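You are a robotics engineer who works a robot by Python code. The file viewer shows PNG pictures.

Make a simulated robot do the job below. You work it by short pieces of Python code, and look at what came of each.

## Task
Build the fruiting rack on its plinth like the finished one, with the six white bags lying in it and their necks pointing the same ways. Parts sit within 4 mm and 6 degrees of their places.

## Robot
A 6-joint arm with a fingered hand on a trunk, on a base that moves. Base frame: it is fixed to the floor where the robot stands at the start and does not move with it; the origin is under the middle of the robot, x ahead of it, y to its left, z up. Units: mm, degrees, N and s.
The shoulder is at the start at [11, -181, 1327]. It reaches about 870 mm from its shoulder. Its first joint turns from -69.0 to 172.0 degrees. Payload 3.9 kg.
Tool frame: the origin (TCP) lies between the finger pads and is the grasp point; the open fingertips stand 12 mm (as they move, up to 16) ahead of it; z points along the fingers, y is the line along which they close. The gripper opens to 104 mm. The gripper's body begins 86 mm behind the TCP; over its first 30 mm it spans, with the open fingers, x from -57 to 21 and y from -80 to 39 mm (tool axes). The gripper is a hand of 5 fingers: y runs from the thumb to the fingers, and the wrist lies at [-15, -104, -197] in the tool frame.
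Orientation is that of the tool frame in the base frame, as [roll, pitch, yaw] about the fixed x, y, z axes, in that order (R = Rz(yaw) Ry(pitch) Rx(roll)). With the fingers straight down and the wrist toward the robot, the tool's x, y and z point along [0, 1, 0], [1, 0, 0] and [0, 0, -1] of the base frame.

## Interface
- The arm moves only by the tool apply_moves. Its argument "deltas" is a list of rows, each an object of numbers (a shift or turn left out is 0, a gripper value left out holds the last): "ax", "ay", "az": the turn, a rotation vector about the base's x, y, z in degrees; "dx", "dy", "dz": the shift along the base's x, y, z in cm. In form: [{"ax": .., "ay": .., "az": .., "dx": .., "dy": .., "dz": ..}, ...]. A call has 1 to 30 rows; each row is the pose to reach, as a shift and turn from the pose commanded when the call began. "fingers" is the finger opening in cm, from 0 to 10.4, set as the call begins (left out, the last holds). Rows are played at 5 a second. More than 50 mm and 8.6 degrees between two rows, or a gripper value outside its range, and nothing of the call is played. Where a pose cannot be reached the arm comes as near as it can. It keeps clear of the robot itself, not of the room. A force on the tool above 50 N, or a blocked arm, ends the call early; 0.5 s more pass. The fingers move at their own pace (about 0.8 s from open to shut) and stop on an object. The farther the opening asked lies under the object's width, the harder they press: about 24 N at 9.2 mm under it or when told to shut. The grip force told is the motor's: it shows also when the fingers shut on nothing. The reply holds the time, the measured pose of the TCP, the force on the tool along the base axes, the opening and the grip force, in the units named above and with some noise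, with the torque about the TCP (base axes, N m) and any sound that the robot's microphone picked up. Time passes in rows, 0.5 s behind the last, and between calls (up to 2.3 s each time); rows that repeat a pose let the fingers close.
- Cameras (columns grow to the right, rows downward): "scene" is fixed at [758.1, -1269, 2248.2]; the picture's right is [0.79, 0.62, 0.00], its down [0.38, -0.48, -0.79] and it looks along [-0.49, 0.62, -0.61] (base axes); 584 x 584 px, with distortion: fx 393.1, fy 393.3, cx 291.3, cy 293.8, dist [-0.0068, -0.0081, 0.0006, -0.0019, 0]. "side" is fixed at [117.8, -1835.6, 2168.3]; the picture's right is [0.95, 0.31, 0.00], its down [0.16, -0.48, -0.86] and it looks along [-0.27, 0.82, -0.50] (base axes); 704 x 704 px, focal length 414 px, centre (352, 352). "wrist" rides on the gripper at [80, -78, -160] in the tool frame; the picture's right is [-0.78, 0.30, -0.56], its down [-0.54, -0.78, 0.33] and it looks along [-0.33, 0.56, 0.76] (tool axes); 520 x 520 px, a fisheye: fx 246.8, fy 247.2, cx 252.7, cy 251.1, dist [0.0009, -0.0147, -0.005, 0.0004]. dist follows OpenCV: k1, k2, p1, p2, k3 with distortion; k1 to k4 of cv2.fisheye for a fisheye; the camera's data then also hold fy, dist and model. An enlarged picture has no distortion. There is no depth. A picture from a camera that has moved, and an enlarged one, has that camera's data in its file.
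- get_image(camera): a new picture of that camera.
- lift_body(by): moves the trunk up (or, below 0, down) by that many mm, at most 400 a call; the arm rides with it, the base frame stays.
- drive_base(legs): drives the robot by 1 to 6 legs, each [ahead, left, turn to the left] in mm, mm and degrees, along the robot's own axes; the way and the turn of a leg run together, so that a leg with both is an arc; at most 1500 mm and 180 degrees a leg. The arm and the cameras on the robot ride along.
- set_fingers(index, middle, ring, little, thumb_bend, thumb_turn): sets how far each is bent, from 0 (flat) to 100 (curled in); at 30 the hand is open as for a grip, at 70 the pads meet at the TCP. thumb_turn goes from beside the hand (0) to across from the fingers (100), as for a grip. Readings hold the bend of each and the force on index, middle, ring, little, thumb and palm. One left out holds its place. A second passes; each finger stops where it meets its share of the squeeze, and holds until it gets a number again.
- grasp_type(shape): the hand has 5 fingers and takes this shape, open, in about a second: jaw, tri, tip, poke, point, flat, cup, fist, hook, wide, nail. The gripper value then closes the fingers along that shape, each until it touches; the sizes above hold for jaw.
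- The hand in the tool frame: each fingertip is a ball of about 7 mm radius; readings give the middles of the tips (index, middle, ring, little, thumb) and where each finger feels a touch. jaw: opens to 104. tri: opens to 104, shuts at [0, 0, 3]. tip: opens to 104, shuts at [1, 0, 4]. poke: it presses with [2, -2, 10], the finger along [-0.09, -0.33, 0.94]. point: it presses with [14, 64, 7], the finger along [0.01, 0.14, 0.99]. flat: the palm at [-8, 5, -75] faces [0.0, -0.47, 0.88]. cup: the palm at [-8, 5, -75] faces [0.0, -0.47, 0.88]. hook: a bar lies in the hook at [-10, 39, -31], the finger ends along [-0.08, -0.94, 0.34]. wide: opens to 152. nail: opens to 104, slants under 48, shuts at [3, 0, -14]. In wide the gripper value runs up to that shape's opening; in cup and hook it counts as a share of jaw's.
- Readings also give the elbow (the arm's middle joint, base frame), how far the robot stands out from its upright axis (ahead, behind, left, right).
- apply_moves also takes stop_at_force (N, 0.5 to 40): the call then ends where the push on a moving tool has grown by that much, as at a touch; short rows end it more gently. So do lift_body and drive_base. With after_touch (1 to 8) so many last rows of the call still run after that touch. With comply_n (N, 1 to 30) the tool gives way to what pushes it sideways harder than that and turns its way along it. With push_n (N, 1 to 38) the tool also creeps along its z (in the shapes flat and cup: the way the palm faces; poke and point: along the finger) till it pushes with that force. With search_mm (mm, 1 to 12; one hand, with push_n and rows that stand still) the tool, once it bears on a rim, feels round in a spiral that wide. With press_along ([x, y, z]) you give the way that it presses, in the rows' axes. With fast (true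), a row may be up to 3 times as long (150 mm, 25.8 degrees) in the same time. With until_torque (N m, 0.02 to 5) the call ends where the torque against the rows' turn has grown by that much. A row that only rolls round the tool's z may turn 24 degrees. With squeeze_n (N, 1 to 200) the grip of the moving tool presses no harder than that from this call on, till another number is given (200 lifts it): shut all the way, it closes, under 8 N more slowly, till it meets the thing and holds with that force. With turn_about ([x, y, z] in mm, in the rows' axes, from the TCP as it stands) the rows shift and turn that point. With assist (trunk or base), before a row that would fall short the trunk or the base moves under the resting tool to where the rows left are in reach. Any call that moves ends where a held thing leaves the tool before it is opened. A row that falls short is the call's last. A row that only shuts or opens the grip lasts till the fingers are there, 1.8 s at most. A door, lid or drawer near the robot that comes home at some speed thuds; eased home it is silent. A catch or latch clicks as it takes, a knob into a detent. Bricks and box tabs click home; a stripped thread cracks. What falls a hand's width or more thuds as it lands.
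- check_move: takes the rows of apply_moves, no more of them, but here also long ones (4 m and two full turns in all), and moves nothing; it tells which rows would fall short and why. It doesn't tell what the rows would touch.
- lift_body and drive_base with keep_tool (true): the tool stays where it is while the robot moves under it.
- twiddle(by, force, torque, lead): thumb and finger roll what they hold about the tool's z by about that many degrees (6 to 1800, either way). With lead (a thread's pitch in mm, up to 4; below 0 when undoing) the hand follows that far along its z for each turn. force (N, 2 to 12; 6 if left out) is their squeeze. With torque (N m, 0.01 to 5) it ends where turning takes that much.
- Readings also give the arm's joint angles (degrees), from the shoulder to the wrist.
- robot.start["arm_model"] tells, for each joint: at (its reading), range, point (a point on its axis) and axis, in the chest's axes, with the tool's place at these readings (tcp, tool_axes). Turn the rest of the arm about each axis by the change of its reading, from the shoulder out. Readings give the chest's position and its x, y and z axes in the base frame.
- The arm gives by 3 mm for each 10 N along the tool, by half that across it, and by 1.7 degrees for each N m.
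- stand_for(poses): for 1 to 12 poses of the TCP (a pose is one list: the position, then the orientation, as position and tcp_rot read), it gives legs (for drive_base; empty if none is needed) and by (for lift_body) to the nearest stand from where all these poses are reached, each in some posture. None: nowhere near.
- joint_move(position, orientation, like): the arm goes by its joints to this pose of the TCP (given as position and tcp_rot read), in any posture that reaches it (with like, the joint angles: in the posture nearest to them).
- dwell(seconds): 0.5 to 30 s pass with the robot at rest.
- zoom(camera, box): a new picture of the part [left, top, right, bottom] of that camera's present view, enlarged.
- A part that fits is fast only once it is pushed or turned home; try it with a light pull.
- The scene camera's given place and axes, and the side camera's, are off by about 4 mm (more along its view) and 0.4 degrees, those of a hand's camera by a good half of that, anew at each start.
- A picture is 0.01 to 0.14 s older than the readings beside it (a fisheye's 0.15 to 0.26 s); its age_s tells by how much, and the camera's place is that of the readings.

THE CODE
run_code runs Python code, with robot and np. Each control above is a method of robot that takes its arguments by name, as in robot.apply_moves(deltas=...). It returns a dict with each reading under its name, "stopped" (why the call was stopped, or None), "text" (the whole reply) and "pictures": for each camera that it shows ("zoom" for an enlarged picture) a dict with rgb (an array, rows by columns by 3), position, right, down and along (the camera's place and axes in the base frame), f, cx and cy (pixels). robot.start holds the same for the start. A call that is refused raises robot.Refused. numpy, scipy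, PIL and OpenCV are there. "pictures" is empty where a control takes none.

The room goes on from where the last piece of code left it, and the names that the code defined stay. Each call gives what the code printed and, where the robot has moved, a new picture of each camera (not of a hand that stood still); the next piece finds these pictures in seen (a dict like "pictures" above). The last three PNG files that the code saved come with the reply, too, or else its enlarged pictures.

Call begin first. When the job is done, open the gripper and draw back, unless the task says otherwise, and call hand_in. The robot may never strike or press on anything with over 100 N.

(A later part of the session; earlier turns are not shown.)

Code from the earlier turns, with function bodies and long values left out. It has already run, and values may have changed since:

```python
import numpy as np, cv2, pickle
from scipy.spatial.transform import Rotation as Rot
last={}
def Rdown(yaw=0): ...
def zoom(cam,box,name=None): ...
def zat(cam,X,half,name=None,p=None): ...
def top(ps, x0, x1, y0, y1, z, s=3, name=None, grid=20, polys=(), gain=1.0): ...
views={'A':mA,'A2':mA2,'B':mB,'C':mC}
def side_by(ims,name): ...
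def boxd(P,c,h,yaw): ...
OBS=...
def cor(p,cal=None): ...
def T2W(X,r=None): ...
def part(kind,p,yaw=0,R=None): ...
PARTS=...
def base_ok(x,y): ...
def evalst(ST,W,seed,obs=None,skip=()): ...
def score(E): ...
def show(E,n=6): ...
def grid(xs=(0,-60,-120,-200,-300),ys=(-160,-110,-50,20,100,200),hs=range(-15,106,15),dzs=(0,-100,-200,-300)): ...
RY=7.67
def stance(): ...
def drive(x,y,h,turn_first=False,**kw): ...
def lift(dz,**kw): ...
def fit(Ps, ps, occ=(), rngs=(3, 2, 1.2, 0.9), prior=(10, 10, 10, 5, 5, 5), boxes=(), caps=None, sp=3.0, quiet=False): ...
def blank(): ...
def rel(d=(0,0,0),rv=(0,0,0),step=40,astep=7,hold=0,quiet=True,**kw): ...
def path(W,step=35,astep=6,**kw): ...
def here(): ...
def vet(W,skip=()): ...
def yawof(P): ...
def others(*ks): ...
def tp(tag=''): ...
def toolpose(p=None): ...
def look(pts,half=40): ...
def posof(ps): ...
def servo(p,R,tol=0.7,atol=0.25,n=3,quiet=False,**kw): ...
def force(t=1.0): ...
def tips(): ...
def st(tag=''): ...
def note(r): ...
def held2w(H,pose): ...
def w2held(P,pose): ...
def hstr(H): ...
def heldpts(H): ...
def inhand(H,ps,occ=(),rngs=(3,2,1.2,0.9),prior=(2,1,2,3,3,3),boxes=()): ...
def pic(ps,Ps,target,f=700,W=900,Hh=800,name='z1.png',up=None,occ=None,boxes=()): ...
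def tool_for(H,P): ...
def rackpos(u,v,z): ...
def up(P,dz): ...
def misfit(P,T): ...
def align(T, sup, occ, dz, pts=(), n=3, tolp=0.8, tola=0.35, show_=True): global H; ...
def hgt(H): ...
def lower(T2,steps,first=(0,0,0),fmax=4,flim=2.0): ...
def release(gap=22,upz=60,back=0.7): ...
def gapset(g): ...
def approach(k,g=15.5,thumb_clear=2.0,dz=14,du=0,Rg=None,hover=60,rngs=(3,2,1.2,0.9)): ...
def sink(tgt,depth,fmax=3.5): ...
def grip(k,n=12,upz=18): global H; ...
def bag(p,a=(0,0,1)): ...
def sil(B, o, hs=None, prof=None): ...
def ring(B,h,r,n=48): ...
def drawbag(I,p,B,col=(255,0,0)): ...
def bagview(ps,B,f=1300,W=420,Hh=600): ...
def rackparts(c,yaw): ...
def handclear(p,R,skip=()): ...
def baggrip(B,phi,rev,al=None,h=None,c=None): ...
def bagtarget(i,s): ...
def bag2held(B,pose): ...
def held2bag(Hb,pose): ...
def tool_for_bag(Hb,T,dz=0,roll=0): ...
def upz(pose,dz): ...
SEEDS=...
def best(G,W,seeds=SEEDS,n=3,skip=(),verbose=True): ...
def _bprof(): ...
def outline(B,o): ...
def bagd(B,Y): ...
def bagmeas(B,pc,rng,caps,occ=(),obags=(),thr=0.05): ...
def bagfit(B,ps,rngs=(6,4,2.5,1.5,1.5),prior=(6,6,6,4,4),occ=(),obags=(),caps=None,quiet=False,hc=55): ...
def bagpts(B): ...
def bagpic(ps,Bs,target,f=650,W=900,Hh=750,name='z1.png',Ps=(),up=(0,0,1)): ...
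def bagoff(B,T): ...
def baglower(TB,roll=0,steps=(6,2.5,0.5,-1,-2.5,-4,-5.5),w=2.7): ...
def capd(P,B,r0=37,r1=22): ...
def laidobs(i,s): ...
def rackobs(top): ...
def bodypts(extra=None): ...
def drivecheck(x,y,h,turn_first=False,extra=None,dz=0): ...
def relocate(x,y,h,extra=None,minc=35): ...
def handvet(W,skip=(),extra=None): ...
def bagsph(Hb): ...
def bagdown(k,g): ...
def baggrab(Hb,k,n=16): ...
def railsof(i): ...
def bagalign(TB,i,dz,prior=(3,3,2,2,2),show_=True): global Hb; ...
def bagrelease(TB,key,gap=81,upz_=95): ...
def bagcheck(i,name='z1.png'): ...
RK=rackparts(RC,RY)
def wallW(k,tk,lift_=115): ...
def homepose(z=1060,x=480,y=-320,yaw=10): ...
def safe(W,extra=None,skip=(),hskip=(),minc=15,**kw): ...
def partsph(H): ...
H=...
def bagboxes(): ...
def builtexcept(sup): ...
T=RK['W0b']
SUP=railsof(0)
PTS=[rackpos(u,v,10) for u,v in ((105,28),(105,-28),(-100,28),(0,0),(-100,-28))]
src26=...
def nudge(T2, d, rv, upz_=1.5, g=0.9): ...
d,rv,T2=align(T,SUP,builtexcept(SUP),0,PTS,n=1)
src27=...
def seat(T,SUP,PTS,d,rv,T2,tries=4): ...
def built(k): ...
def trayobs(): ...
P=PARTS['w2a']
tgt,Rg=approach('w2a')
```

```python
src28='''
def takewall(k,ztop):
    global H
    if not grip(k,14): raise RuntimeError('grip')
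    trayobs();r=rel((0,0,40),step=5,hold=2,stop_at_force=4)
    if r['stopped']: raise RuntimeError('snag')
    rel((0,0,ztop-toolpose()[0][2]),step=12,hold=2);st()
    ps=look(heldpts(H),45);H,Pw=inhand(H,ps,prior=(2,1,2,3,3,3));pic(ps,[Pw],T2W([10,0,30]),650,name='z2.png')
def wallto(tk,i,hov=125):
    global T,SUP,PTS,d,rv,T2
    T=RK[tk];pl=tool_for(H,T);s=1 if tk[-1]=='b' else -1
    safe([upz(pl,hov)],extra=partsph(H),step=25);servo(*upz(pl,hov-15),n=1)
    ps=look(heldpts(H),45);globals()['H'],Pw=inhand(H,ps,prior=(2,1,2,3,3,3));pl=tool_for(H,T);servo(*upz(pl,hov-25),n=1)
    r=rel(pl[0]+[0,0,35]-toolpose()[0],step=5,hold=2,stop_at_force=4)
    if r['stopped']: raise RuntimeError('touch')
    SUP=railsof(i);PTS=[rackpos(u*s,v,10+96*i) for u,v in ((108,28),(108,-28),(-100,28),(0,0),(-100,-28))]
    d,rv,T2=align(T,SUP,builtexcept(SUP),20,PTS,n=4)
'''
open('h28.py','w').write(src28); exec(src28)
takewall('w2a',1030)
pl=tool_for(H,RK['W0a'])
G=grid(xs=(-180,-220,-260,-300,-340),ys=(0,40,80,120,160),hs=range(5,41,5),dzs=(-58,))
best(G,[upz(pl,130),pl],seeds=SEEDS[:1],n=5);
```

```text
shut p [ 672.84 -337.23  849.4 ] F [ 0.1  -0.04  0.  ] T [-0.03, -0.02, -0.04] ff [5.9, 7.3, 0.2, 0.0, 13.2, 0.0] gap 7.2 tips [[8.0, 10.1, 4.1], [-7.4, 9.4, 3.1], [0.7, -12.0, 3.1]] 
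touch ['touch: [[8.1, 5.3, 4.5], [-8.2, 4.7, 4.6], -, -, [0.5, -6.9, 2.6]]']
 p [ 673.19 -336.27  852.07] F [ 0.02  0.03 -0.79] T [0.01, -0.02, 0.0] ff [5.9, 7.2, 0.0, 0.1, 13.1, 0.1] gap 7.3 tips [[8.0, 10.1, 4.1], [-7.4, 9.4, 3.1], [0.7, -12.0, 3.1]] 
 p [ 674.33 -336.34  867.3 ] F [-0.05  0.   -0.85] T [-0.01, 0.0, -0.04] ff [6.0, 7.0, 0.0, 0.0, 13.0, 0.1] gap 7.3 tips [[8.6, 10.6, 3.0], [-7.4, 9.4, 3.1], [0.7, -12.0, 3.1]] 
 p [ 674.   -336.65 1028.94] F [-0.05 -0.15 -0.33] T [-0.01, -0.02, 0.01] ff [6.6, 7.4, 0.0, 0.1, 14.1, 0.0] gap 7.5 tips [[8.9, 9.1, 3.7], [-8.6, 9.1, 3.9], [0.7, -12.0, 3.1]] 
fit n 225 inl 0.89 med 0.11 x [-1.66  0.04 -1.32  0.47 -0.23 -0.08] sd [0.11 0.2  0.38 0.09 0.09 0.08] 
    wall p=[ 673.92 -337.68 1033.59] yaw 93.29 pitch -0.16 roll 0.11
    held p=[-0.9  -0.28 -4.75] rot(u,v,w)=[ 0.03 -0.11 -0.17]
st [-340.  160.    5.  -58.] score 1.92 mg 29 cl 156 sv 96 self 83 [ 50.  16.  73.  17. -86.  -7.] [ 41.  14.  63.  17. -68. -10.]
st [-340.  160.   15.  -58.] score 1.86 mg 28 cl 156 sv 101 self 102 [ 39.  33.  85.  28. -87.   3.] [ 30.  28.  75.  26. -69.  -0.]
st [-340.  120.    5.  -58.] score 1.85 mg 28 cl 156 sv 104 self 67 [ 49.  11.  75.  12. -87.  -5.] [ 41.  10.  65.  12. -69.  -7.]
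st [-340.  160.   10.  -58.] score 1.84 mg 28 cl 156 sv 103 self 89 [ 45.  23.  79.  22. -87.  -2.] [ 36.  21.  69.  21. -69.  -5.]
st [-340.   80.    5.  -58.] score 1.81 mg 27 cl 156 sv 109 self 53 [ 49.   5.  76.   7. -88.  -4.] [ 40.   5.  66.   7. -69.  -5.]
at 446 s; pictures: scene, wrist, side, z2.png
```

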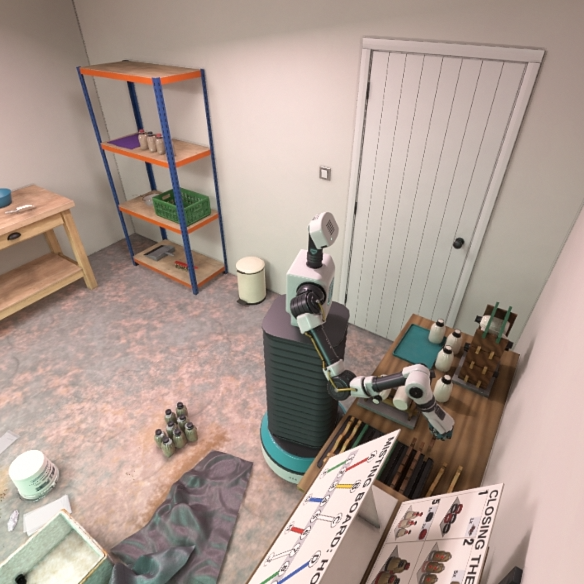

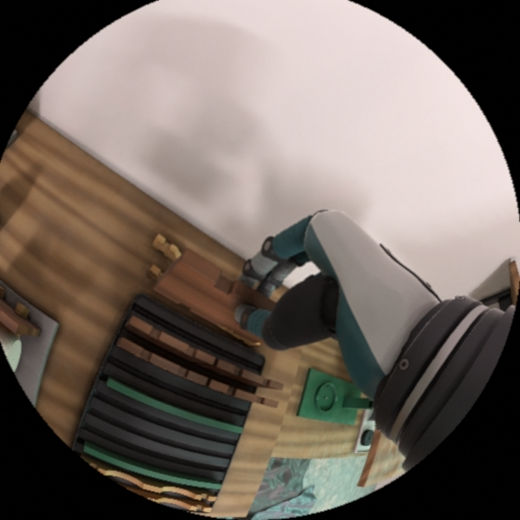

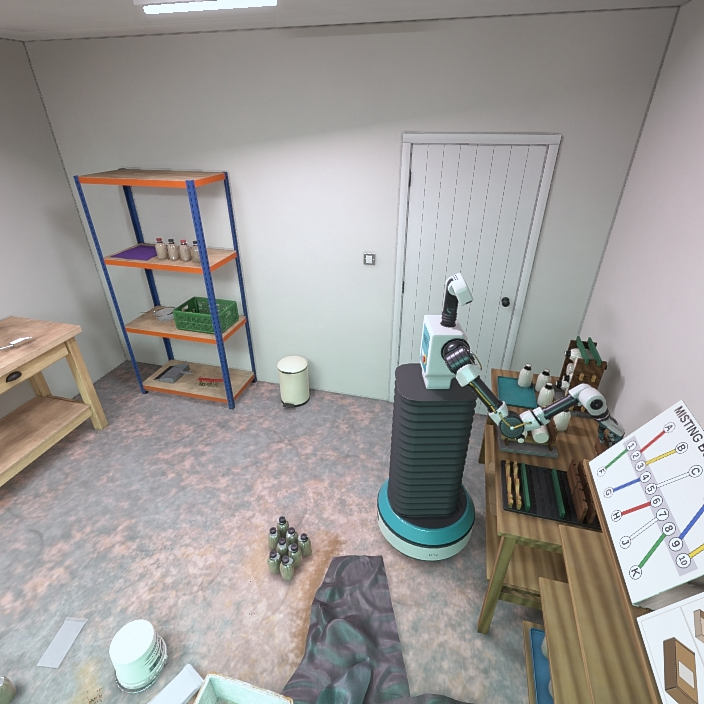

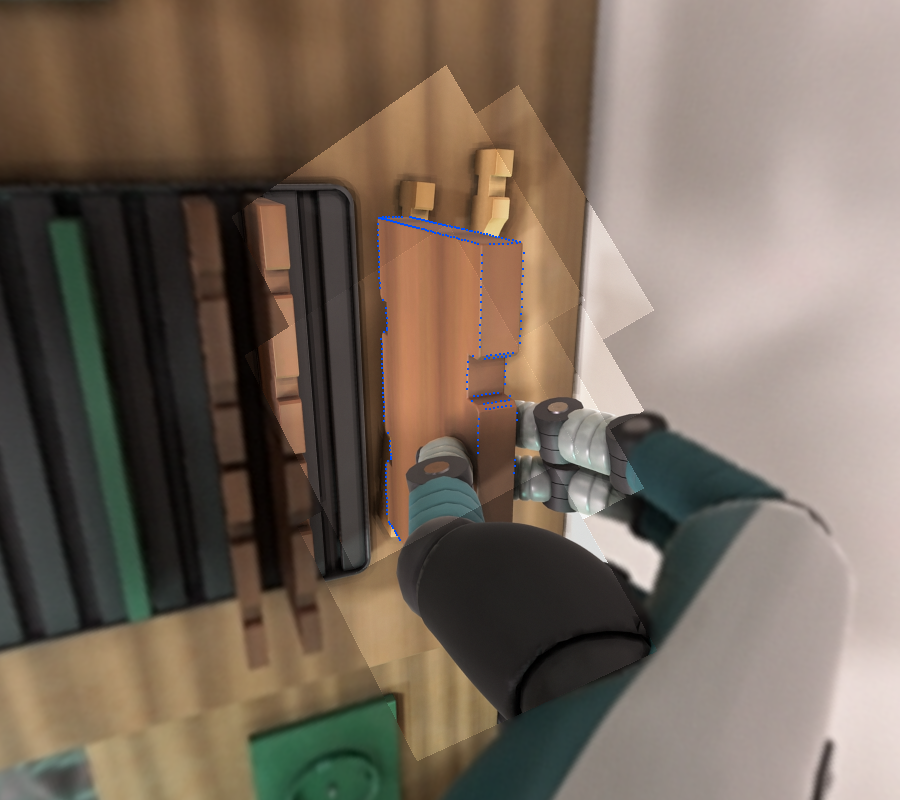

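```python
relocate(-320,110,18,extra=partsph(H))
wallto('W0a',0)
```

```text
drive clearance (43, 'W0b') True tool ends at [ 353.95 -120.9  1028.2 ]
drive [-322.2, 110.7, 18.0] pos [ 355.5 -115.  1028.1] rot [-179.9   -0.1   92. ] F [-0.7  0.  -0.7] T [-0.01, -0.01, 0.01] gap 6.3 ff 14.2 stop: None
st [-322.  111.   18.  -57.] score 1.63 mg 24 cl 269 sv 100 self 112 [ 38.  27.  88.  18. -91.  12.] [ 32.  33.  95.  27. -90.  11.]
every row is in reach
hand clearance (58, 'laid0-1', 'held', [356.0, -115.0, 1028.0])
 pos [ 331.6 -124.  1021.6] rot [-180.     0.1   97.9] F [ 0.2 -0.5 -1.7] T [0.01, 0.01, 0.02] gap 6.2 ff 14.1 stop: None
servo 1 at [ 330.33 -124.6  1004.62] err [0.92 0.28 0.33] [-0.04 -0.15 -0.03] F [-0.2, 0.2, -1.7]
fit n 233 inl 0.95 med 0.05 x [-0.14  0.93  1.24  0.32 -0.29 -0.2 ] sd [0.09 0.19 0.35 0.08 0.08 0.07] 
    wall p=[ 329.22 -125.65 1010.72] yaw 97.49 pitch -0.35 roll 0.46
    held p=[-1.04 -1.21 -5.99] rot(u,v,w)=[ 0.35 -0.4  -0.37]
servo 1 at [ 332.92 -124.25  994.14] err [-0.73  0.16 -0.42] [-0.17  0.19  0.2 ] F [0.2, 0.1, -1.2]
0 held p=[-1.03 -1.14 -6.  ] rot(u,v,w)=[ 0.47 -0.48 -0.33] | support moved [ 0.67 -0.57 -0.28] | off (along,across,up) [ 1.44 -0.92 33.61] rot [-0.08 -0.22 -0.1 ]
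1 held p=[-1.31 -1.69 -6.35] rot(u,v,w)=[-0.05  0.2  -0.04] | support moved [-0.61 -0.01 -0.48] | off (along,across,up) [-2.11  0.13 21.38] rot [-0.36  1.05  0.23]
2 held p=[-1.29 -1.81 -6.57] rot(u,v,w)=[-0.06  0.27 -0.04] | support moved [-0.52 -0.52 -0.07] | off (along,across,up) [-0.14 -0.49 20.  ] rot [-0.22 -0.05  0.23]
at 460 s; pictures: scene, wrist, side, z1.png
```

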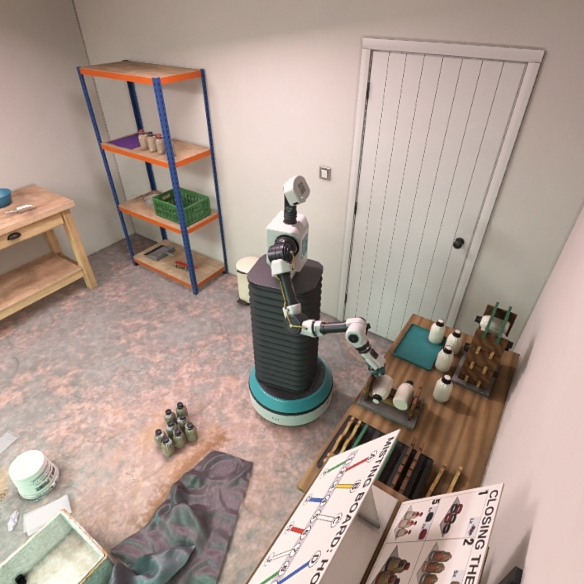

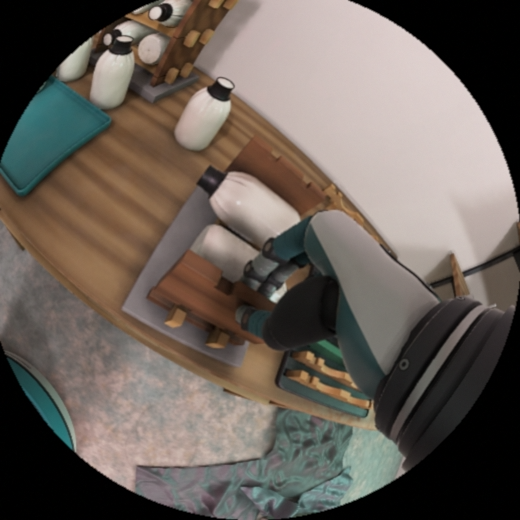

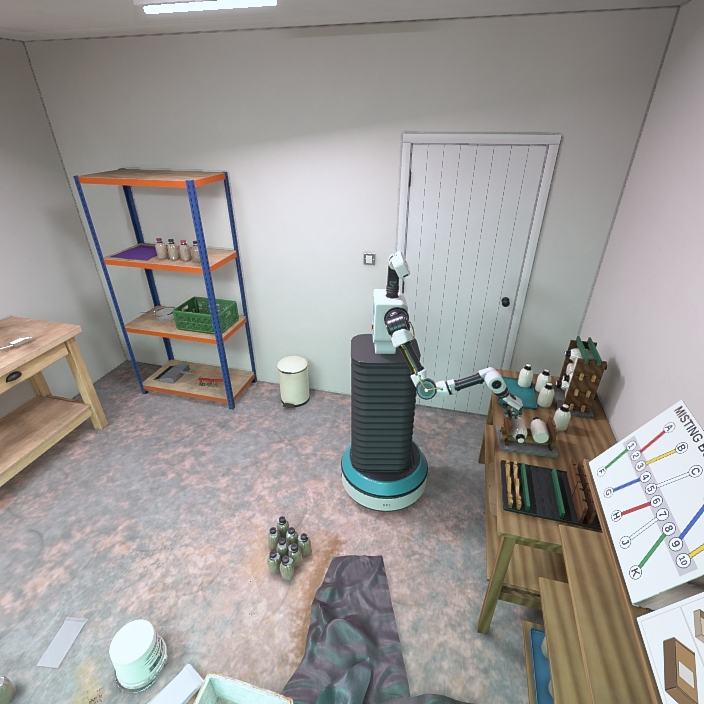

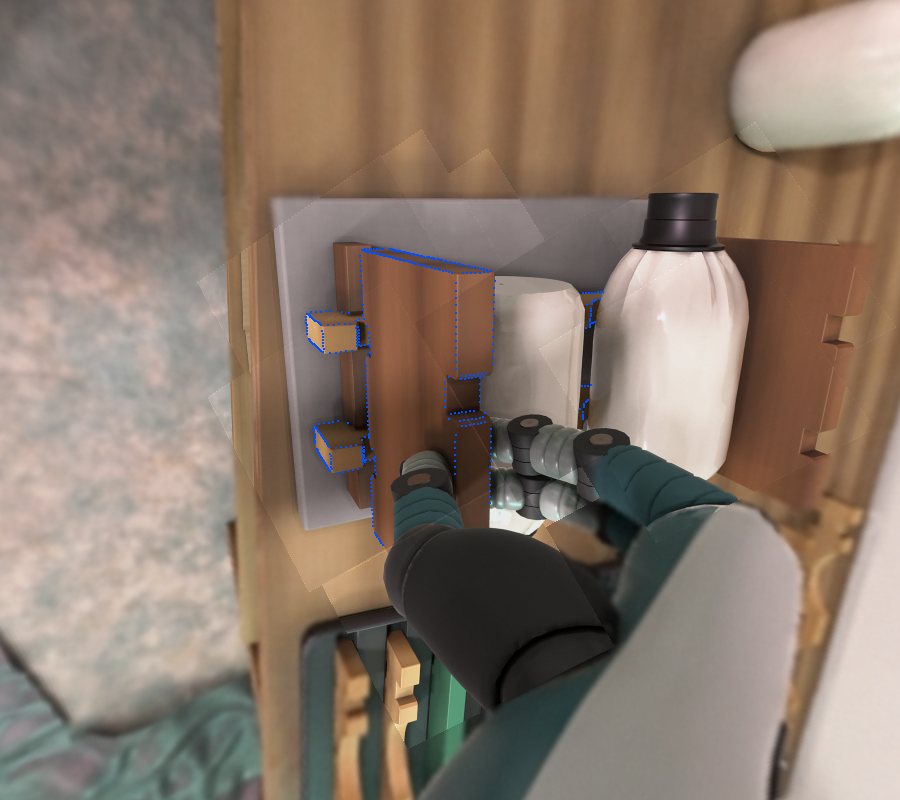

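```python
src29='''
def checkparts(ks,pts=None,name='z2.png',f=700):
    pts=pts or sum([[PARTS[k]['p']+PARTS[k]['R']@np.array(a,float) for a in (([-40,0,-15],[40,0,-15],[0,0,-70]) if PARTS[k]['kind']=='wall' else ([-95,0,-10],[0,0,-10],[95,0,-10]))] for k in ks],[])
    ps=look(pts,42);Qs=[]
    for k in ks:
        Q=fit([PARTS[k]],ps,builtexcept([PARTS[k]]),prior=(2,2,1.5,2,1,1),boxes=bagboxes(),quiet=True)[0];Qs.append(Q);print(k,'off',*misfit(Q,RK[k]))
    pic(ps,Qs,np.mean([PARTS[k]['p'] for k in ks],0)-[0,0,20],f,name=name,occ=Qs+builtexcept([PARTS[k] for k in ks]),boxes=bagboxes());return Qs
'''
open('h29.py','w').write(src29); exec(src29)
ok,d,rv,T2=seat(T,SUP,PTS,d,rv,T2)
if ok:
    release(22,90);built('W0a');safe([(rackpos(-30,-20,200),Rdown(RY))]);Qs=checkparts(['W0a','W0b'])
    zat('side',rackpos(0,0,50),35,'z3.png')
```

```text
off [-1.67 -0.09 16.6 ] F [ 0.13  0.14 -0.82] T [-0.03, 0.03, 0.02] [6.8, 7.6, 14.6] 
off [-0.74  0.19 12.64] F [ 0.14 -0.07 -0.79] T [0.0, 0.0, -0.01] [7.1, 7.7, 14.6] 
off [-0.11  0.02  7.65] F [ 0.06 -0.24 -1.04] T [0.03, 0.01, -0.02] [7.3, 7.1, 14.6] 
off [ 0.98 -0.17  4.36] F [-0.45 -0.01 -1.03] T [0.0, 0.03, -0.06] [7.4, 7.0, 14.5] 
off [0.61 0.19 2.62] F [ 0.27  0.14 -0.83] T [-0.01, -0.01, -0.02] [7.3, 7.0, 14.6] 
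off [-0.07  0.59  1.13] F [-0.03  0.3  -0.68] T [-0.04, 0.01, -0.03] [7.1, 6.6, 13.9] 
off [0.26 1.05 0.07] F [-0.51 -0.04  0.4 ] T [0.0, 0.02, -0.03] [7.0, 6.7, 14.0] 
off [ 0.23  0.55 -0.26] F [-0.19  0.22  3.22] T [-0.02, 0.01, -0.04] [7.3, 6.9, 14.2] 
0 held p=[-1.25 -2.01 -6.84] rot(u,v,w)=[-0.16  0.16  0.27] | support moved [-0.88 -0.42  0.14] | off (along,across,up) [ 0.23 -0.18 -0.22] rot [-0.37 -0.08  0.52]
SEATED
open p [ 332.39 -124.16  891.08] F [-0.08  0.13  0.58] T [0.01, 0.01, 0.04] ff [0.1, 0.1, 0.0, 0.0, 0.0, 0.0] gap 22.8 tips [[7.8, 18.4, 3.6], [-9.4, 17.6, 4.5], [0.3, -18.9, 2.1]] 
st [-322.  111.   18.  -56.] score 1.89 mg 31 cl 194 sv 95 self 112 [ 28.  32.  93.  26. -84.  11.] [ 45.  28.  70.  22. -80.   0.]
every row is in reach
hand clearance (84, 'W0a', 0, [350.0, -128.0, 987.0])
 pos [ 403.6 -133.4 1003.8] rot [179.9  -0.2  98. ] F [ 0.   0.8 -0.2] T [-0.01, 0.03, -0.04] gap 22.8 ff 0.0 stop: None
W0a off [ 0.33  0.5  -0.21] [-0.01 -0.12  0.61]
W0b off [ 0.3   1.11 -0.48] [-0.69  0.05 -0.43]
at 481 s; pictures: scene, wrist, side, z1.png, z2.png, z3.png
```

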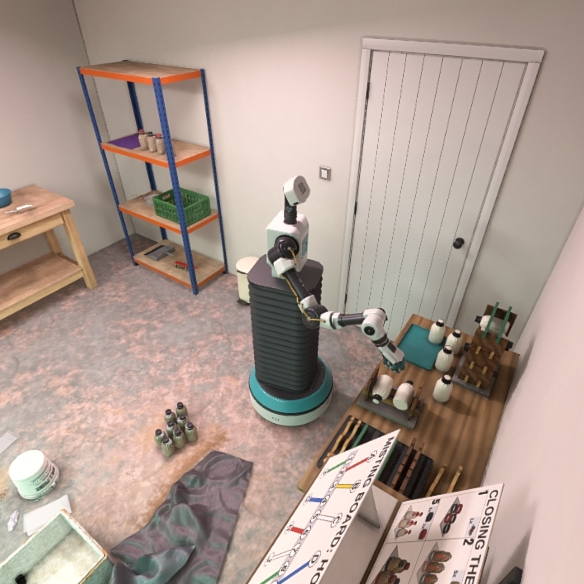

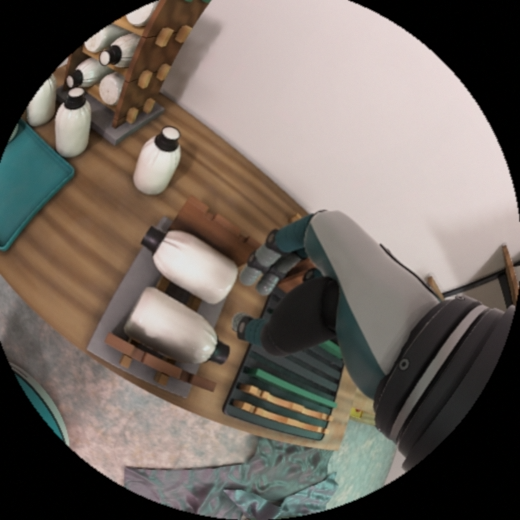

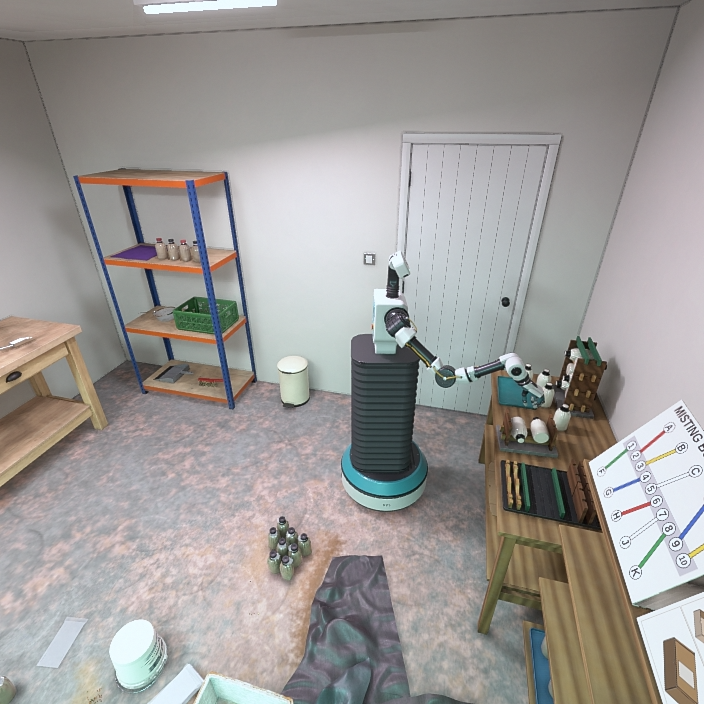

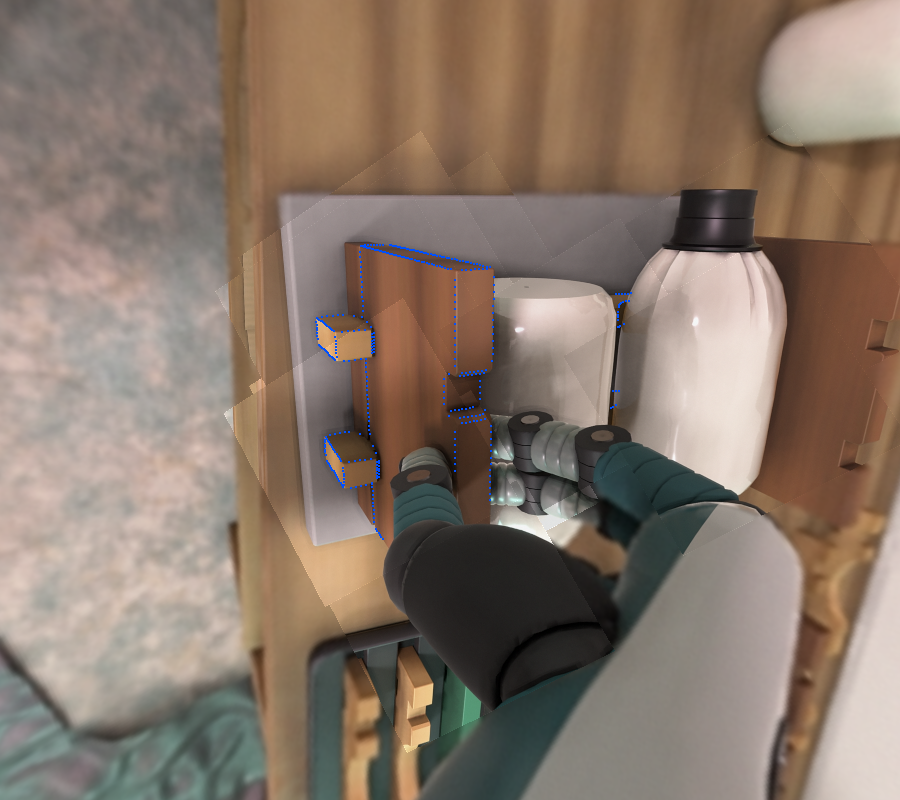

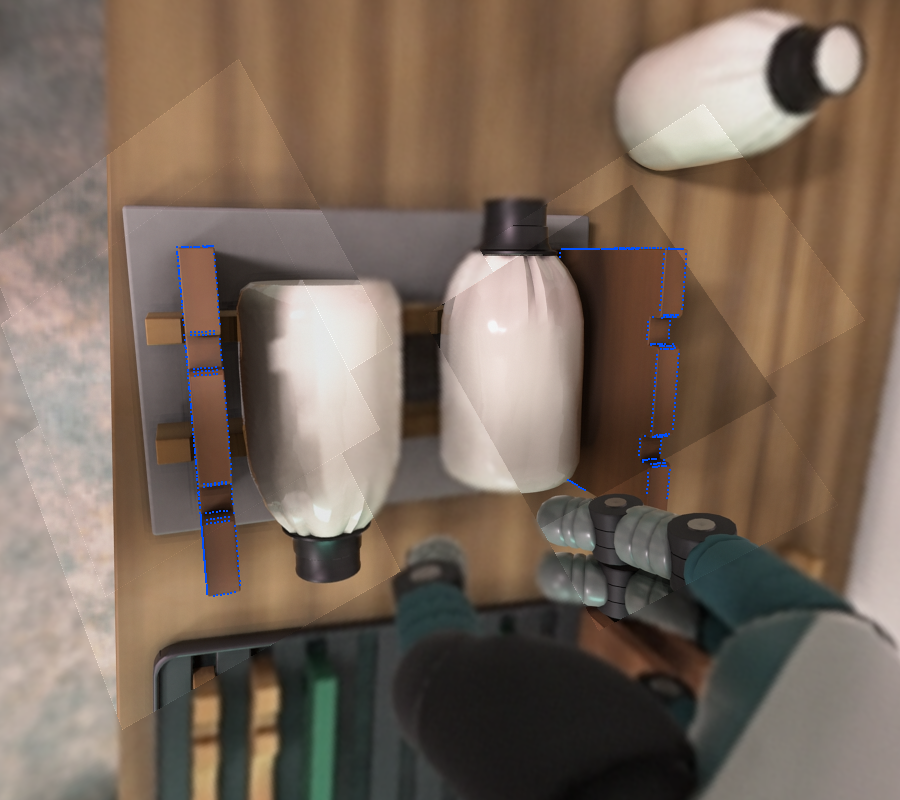

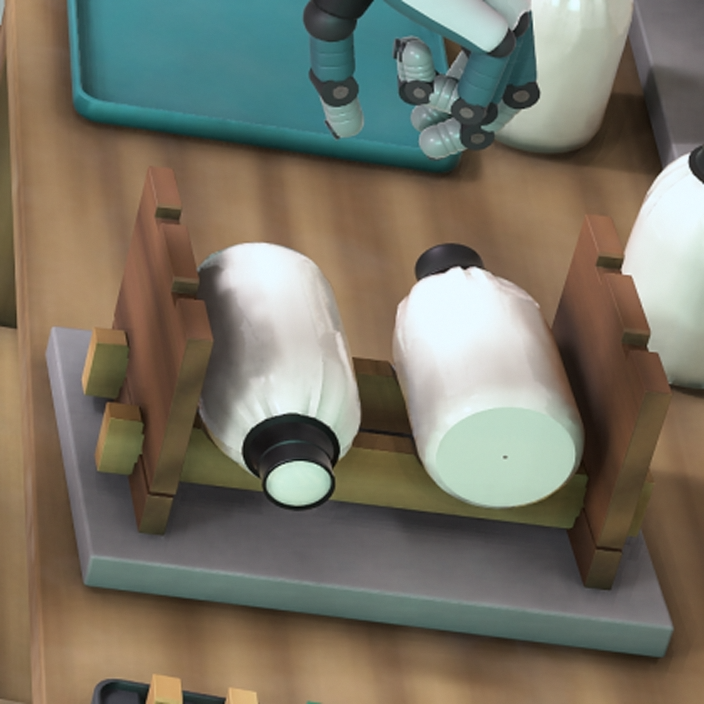

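```python
G=grid(xs=(8,-15,-40),ys=(-170,-150,-120,-80,-40),hs=range(0,71,5),dzs=(-56,-100,-140,-180,-220,-260))
for k in ('r6','r5'):
    P=PARTS[k];g=(P['p']-[0,0,6],Rdown(yawof(P)-90));print(k,handclear(*g,skip=('tw_'+k,'table'))[:3]);best(G,[upz(g,60),g,upz(g,180)],seeds=SEEDS[:1],n=4)
G=grid(xs=(-40,-80,-120,-160,-200),ys=(-120,-80,-40,0,40,80),hs=range(10,71,10),dzs=(0,-56,-140,-200))
for tk in('R1a','R1b'):
    pl=(RK[tk]['p']-[0,0,6],Rdown(RY+90));print(tk);best(G,[upz(pl,70),pl],seeds=SEEDS[:1],n=4)
```

```text
r6 [(-10, 'tw_r5', 0), (29, 'wall', 8), (63, 'tray', 1)]
st [   8. -170.   25. -180.] score 1.69 mg 25 cl 62 sv 87 self 128 [ 49.  29.  67.  15. -75.  13.] [ 61.  30.  70.  14. -90.  11.]
st [   8. -150.   25. -180.] score 1.68 mg 26 cl 62 sv 84 self 133 [ 49.  31.  66.  17. -74.  12.] [ 61.  33.  69.  16. -89.  10.]
st [   8. -170.   30. -180.] score 1.63 mg 24 cl 61 sv 82 self 137 [ 42.  38.  72.  21. -75.  18.] [ 55.  40.  75.  21. -91.  15.]
st [   8. -170.   20. -180.] score 1.59 mg 28 cl 62 sv 80 self 126 [ 55.  21.  60.   9. -73.   9.] [ 66.  22.  64.   8. -87.   7.]
r5 [(-13, 'tw_r6', 15), (6, 'tray', 0), (14, 'tw_w1a', 1)]
st [  8. -80.  25. -56.] score 1.02 mg 41 cl 36 sv 52 self 119 [ 28.  36.  58.  25. -55.  11.] [ 30.  44.  74.  29. -72.  16.]
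st [   8. -150.   20.  -56.] score 1.02 mg 38 cl 36 sv 57 self 93 [ 36.  22.  56.  11. -58.  12.] [ 40.  26.  71.  13. -77.  13.]
st [ -15. -150.   30.  -56.] score 1.02 mg 41 cl 36 sv 57 self 113 [ 28.  35.  59.  20. -56.  18.] [ 31.  42.  74.  24. -74.  21.]
st [   8. -170.   20.  -56.] score 1.02 mg 38 cl 36 sv 60 self 88 [ 36.  20.  56.   9. -58.  13.] [ 40.  24.  72.  11. -77.  14.]
R1a
st [-120.  -40.   30.    0.] score 1.58 mg 26 cl 138 sv 79 self 131 [ 14.  49.  99.  83. -89. -55.] [ 12.  42.  91.  76. -87. -63.]
st [-80. -80.  30.   0.] score 1.58 mg 26 cl 138 sv 79 self 116 [ 10.  45. 110.  78. -89. -47.] [  7.  38. 102.  71. -87. -56.]
st [ -40. -120.   30.    0.] score 1.51 mg 23 cl 138 sv 79 self 90 [  8.  37. 119.  71. -92. -40.] [  5.  30. 111.  63. -90. -50.]
st [-160.    0.   30.    0.] score 1.44 mg 22 cl 138 sv 76 self 138 [ 21.  49.  86.  83. -93. -64.] [ 20.  43.  77.  77. -90. -73.]
R1b
st [-120. -120.   40.    0.] score 1.68 mg 29 cl 135 sv 84 self 114 [ 12.  44. 107.  73. -86. -41.] [ 10.  37.  99.  67. -83. -50.]
st [-200.  -80.   40.    0.] score 1.65 mg 25 cl 135 sv 83 self 130 [ 24.  44.  85.  75. -90. -55.] [ 23.  39.  77.  70. -86. -64.]
st [-120.    0.   30.    0.] score 1.64 mg 25 cl 135 sv 82 self 125 [ 14.  47. 101.  81. -90. -53.] [ 12.  40.  94.  74. -88. -61.]
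st [-80. -40.  30.   0.] score 1.63 mg 24 cl 135 sv 82 self 106 [ 10.  42. 112.  75. -91. -45.] [  8.  35. 104.  68. -88. -54.]
at 481 s; pictures: none, as the robot has not moved
```

```python
safe([homepose(1060,520,-340)])
relocate(0,-150,25)
P=PARTS['r6'];Rg=Rdown(yawof(P)-90)
safe([(np.array([660,-330,1060]),Rg)])
lift(-170);print(last['joint angles'],last['elbow'])
safe([(P['p']+[0,0,150],Rg),(P['p']+[0,0,70],Rg)])
tgt,Rg=approach('r6',g=21,thumb_clear=None);ok=sink(tgt,7)
```

```text
st [-322.  111.   18.  -58.] score 0.96 mg 14 cl 209 sv 85 self 114 [ 45.  27.  70.  22. -80.   0.] [  32.   31.  110.   38. -101.    4.]
every row is in reach
hand clearance (94, 'W0a', 0, [403.0, -134.0, 1004.0])
 pos [ 275.4  -52.1 1060.4] rot [179.9   0.7 117.8] F [ 0.2 -0.1 -0.5] T [0.04, 0.0, -0.03] gap 22.8 ff 0.0 stop: None
drive clearance (151, 'W0a') True tool ends at [ 612.99 -238.76 1060.4 ]
drive [1.6, -148.5, 25.2] pos [ 609.  -243.1 1060.7] rot [-179.9    0.3  124.6] F [-0.1  0.6  0.2] T [-0.02, -0.02, 0.04] gap 22.8 ff 0.1 stop: None
st [   2. -148.   25.  -57.] score 0.99 mg 15 cl 197 sv 79 self 119 [  30.   34.  112.   40. -100.    6.] [ 32.  36. 102.  22. -99.  26.]
every row is in reach
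hand clearance (156, 'wall', 8, [660.0, -330.0, 1060.0])
 pos [ 662.  -327.8 1059.9] rot [-179.6    0.    89.9] F [ 0.  -0.6  0.5] T [0.02, -0.02, -0.01] gap 22.8 ff 0.0 stop: None
lift [-0.2, -154.1, 1154.9] pos [ 659.4 -329.2  948.1] rot [-179.8    0.    89.9] F [ 0.1  0.5 -0.2] T [-0.01, -0.04, 0.02] gap 22.8 ff 0.0 stop: None
[34.9, 39.1, 0.0, 108.2, 24.6, -101.5, 29.3] [332.6, -425.3, 939.8]
st [   2. -148.   25. -172.] score 1.03 mg 15 cl 96 sv 67 self 145 [  33.   42.  109.   28. -100.   32.] [ 51.  31.  63.  17. -74.  11.]
every row is in reach
hand clearance (29, 'wall', 8, [789.0, -360.0, 942.0])
 pos [ 789.4 -359.2  860.7] rot [179.7   0.   89.8] F [-0.1 -0.3 -0.2] T [0.04, 0.0, -0.01] gap 22.8 ff 0.0 stop: None
 pos [ 786.7 -361.4  814.7] rot [-179.7    0.2   89.9] F [ 0.1 -0.2  0.6] T [0.0, 0.02, 0.0] gap 22.8 ff 0.1 stop: None
real gap 20.8 [[7.8, 18.4, 3.6], [-8.5, 16.9, 4.1], [0.0, -17.9, 3.3]]
fit n 49 inl 0.57 med 0.28 x [-2.77  0.85  0.01 -0.01 -0.03 -0.77] sd [0.37 0.34 0.63 0.28 0.29 0.22] 
    rail p=[ 788.11 -362.45  792.1 ] yaw 89.03 pitch -0.01 roll -0.03
servo 3 at [ 789.27 -361.97  807.42] err [-0.66 -0.49 -1.31] [-0.07  0.04  0.12] F [-0.3, 0.8, 0.1]
 pos [ 788.4 -364.2  801.5] rot [180.   -0.1  89. ] F [0.2 0.4 1.7] T [0.02, -0.04, -0.05] gap 21.4 ff 0.0 stop: stopped in row 7: the force on the tool changed by as much as was asked; the commanded pose now lies on the row's line, as far along as the tool got
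sink [-0.27 -0.53  9.49] F [0.2 0.4 1.7] [0.1, 0.1, 0.0, 0.0, 0.0, 0.0] stopped in row 7: the force on the tool changed by as much as was asked; the commanded pose now lies on the row's line, as far along as the tool got
at 500 s; pictures: scene, wrist, side, z1.png
```

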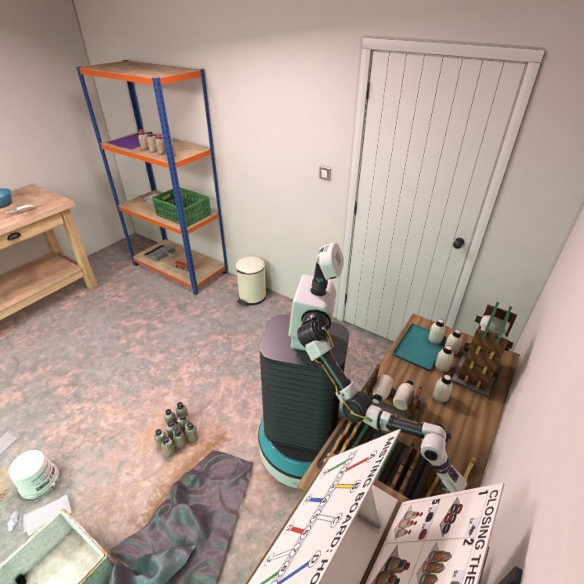

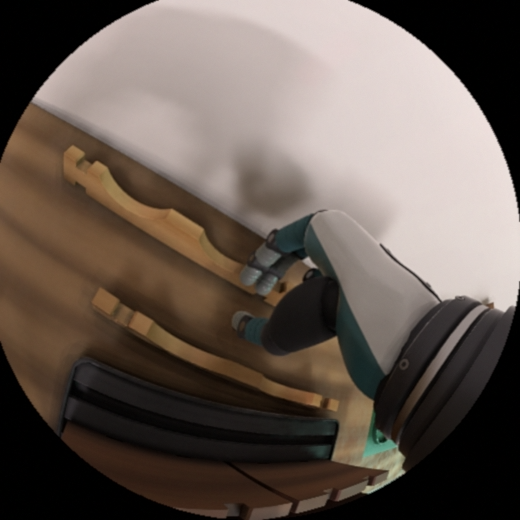

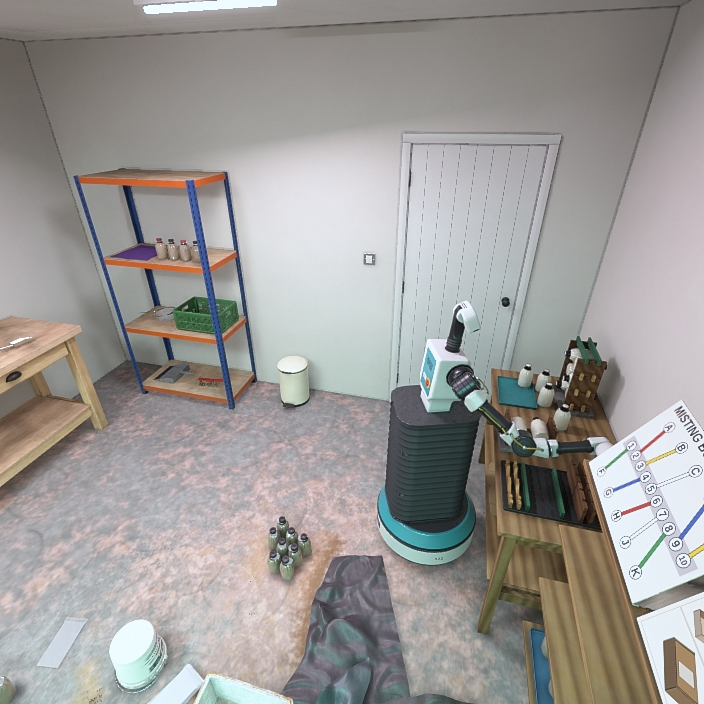

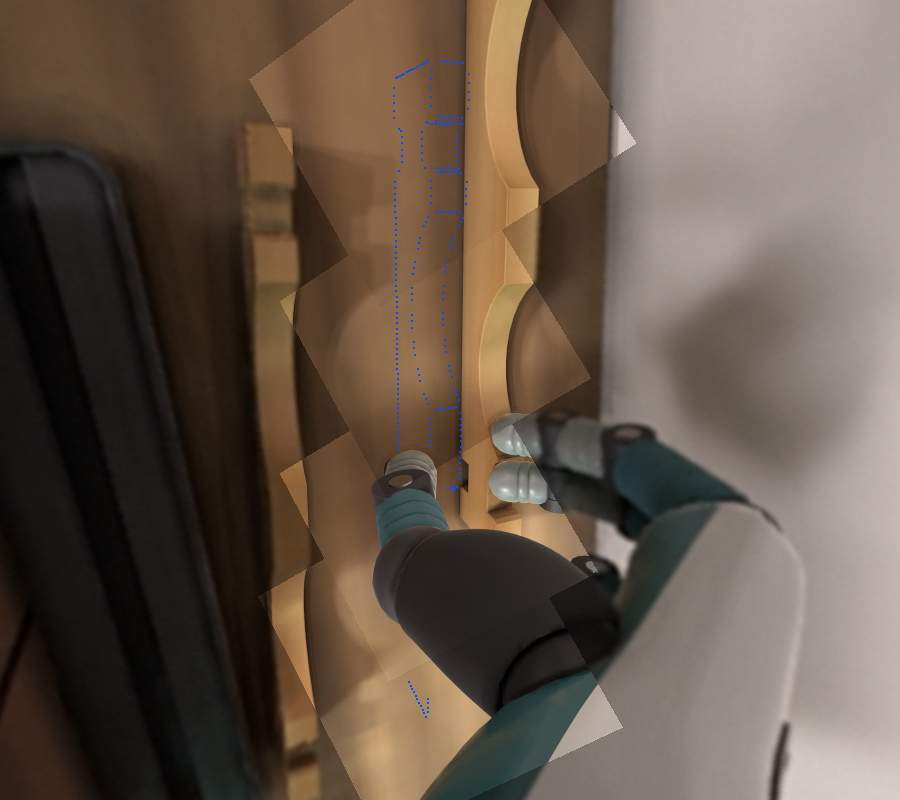

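```python
rel((0,0,15),step=3);rel((0,0,110),step=15)
ps=look([[x,y,780] for x in (680,780) for y in (-220,-320,-420)],45);views['N']=ps
a=top(cor(ps),640,860,-540,-140,792,2.2);b=top(cor(views['B']),640,860,-540,-140,792,2.2)
side_by([a,b],'z1.png')
zoom('scene',[390,425,487,522],'z2.png');
```

```text
at 504 s; pictures: scene, wrist, side, z1.png, z2.png
```

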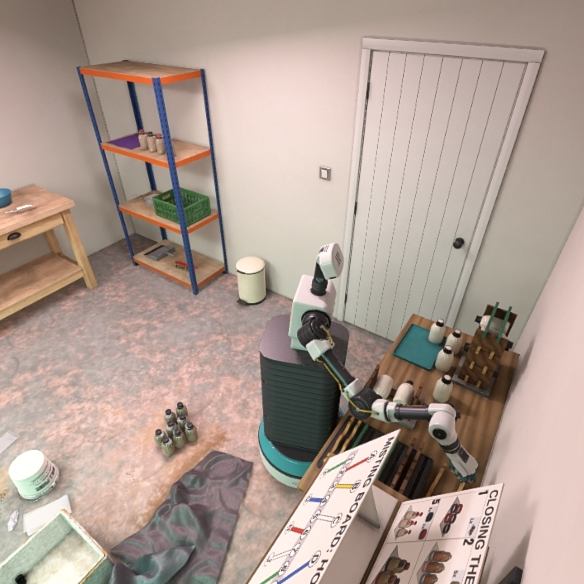

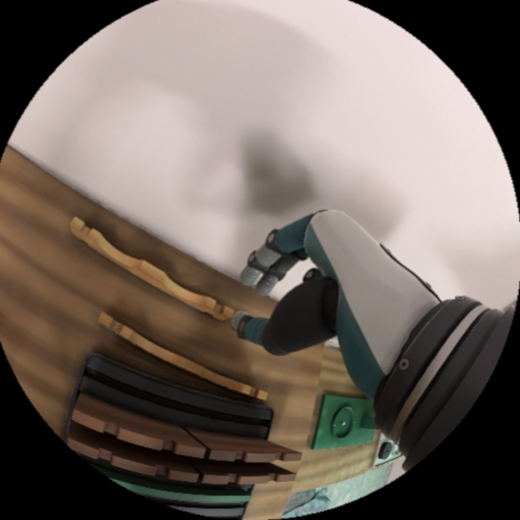

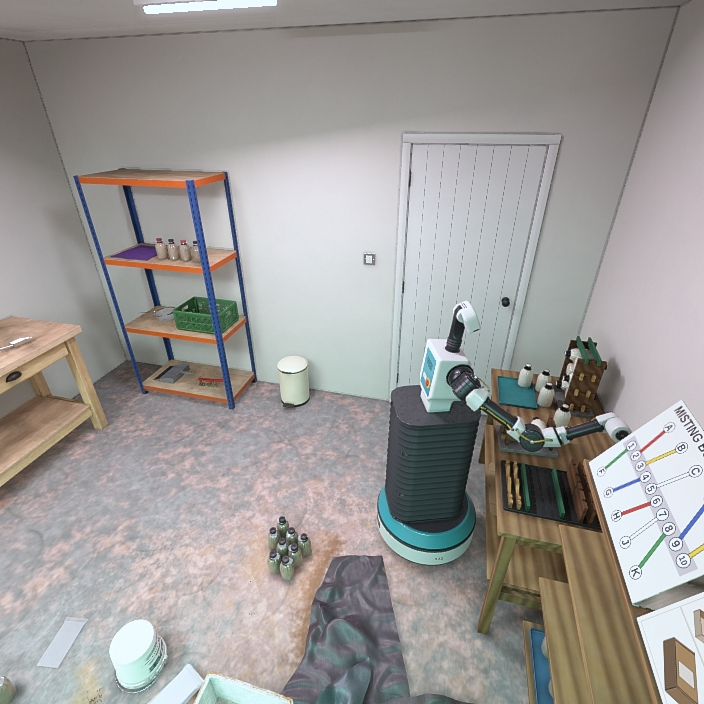

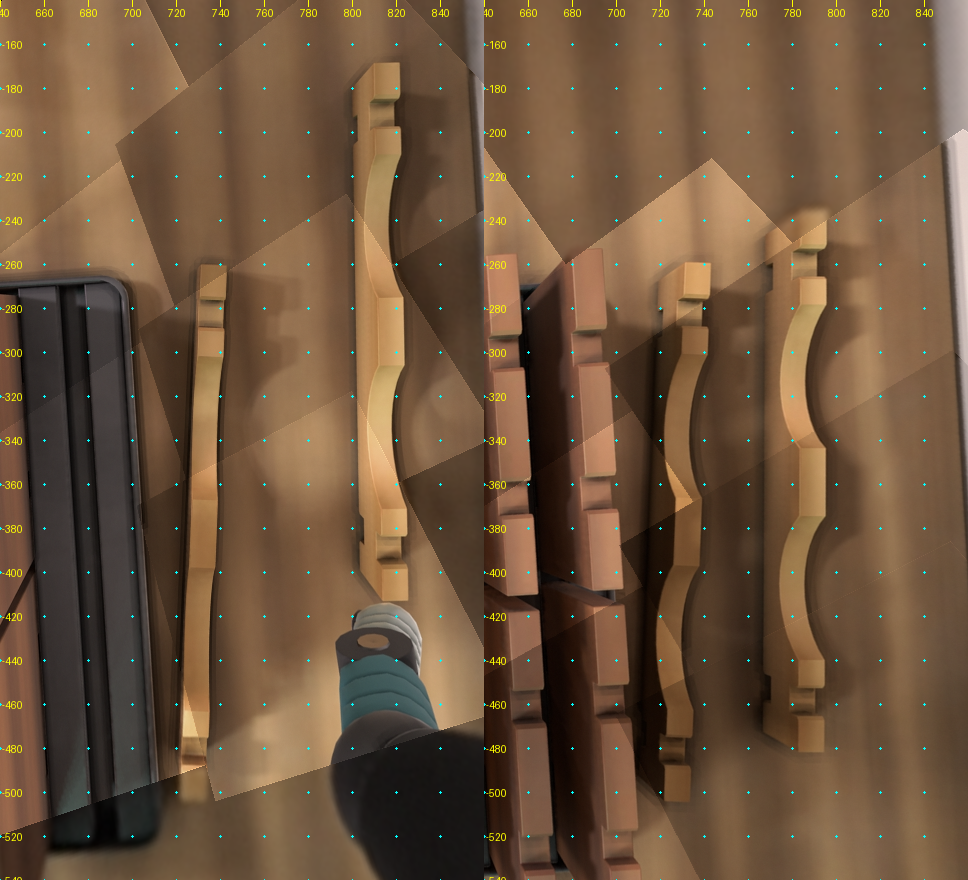

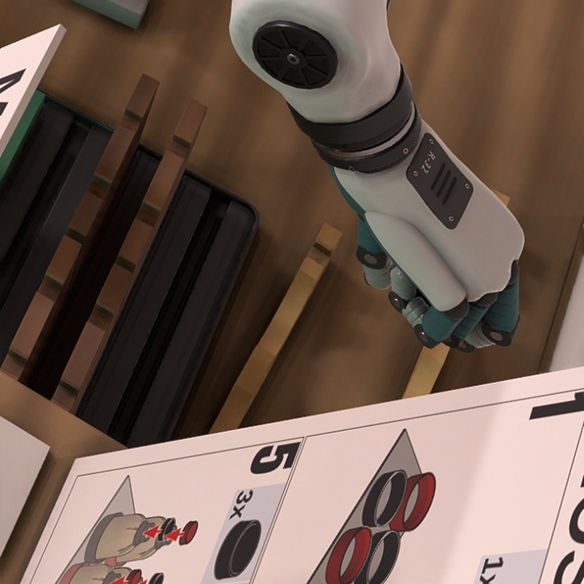

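```python
PARTS['r6']=fit([part('rail',[817.5,-290.5,792],90.9)],ps,prior=(5,5,1,.2,.2,1))[0]
PARTS['r5']=fit([PARTS['r5']],ps,prior=(5,5,1,.2,.2,1))[0];trayobs()
ps2=look([[870,-290,760],[870,-200,760],[860,-100,760]],45)
top(cor(ps2),780,940,-400,-100,759,3,'z1.png',gain=1.2)
zat('side',rackpos(50,150,60),60,'z2.png');
```

```text
fit n 280 inl 0.97 med 0.09 x [-0.02 -0.08 -0.28 -0.44  0.07 -0.  ] sd [0.09 0.08 0.18 0.12 0.13 0.05] 
    rail p=[ 817.58 -290.52  791.72] yaw 90.90 pitch 0.07 roll -0.44
fit n 251 inl 0.98 med 0.04 x [-0.43 -0.02  0.15 -0.24 -0.02  0.06] sd [0.07 0.05 0.29 0.12 0.15 0.03] 
    rail p=[ 732.28 -382.44  791.94] yaw 87.78 pitch -0.02 roll -0.23
at 504 s; pictures: scene, wrist, side, z1.png, z2.png
```

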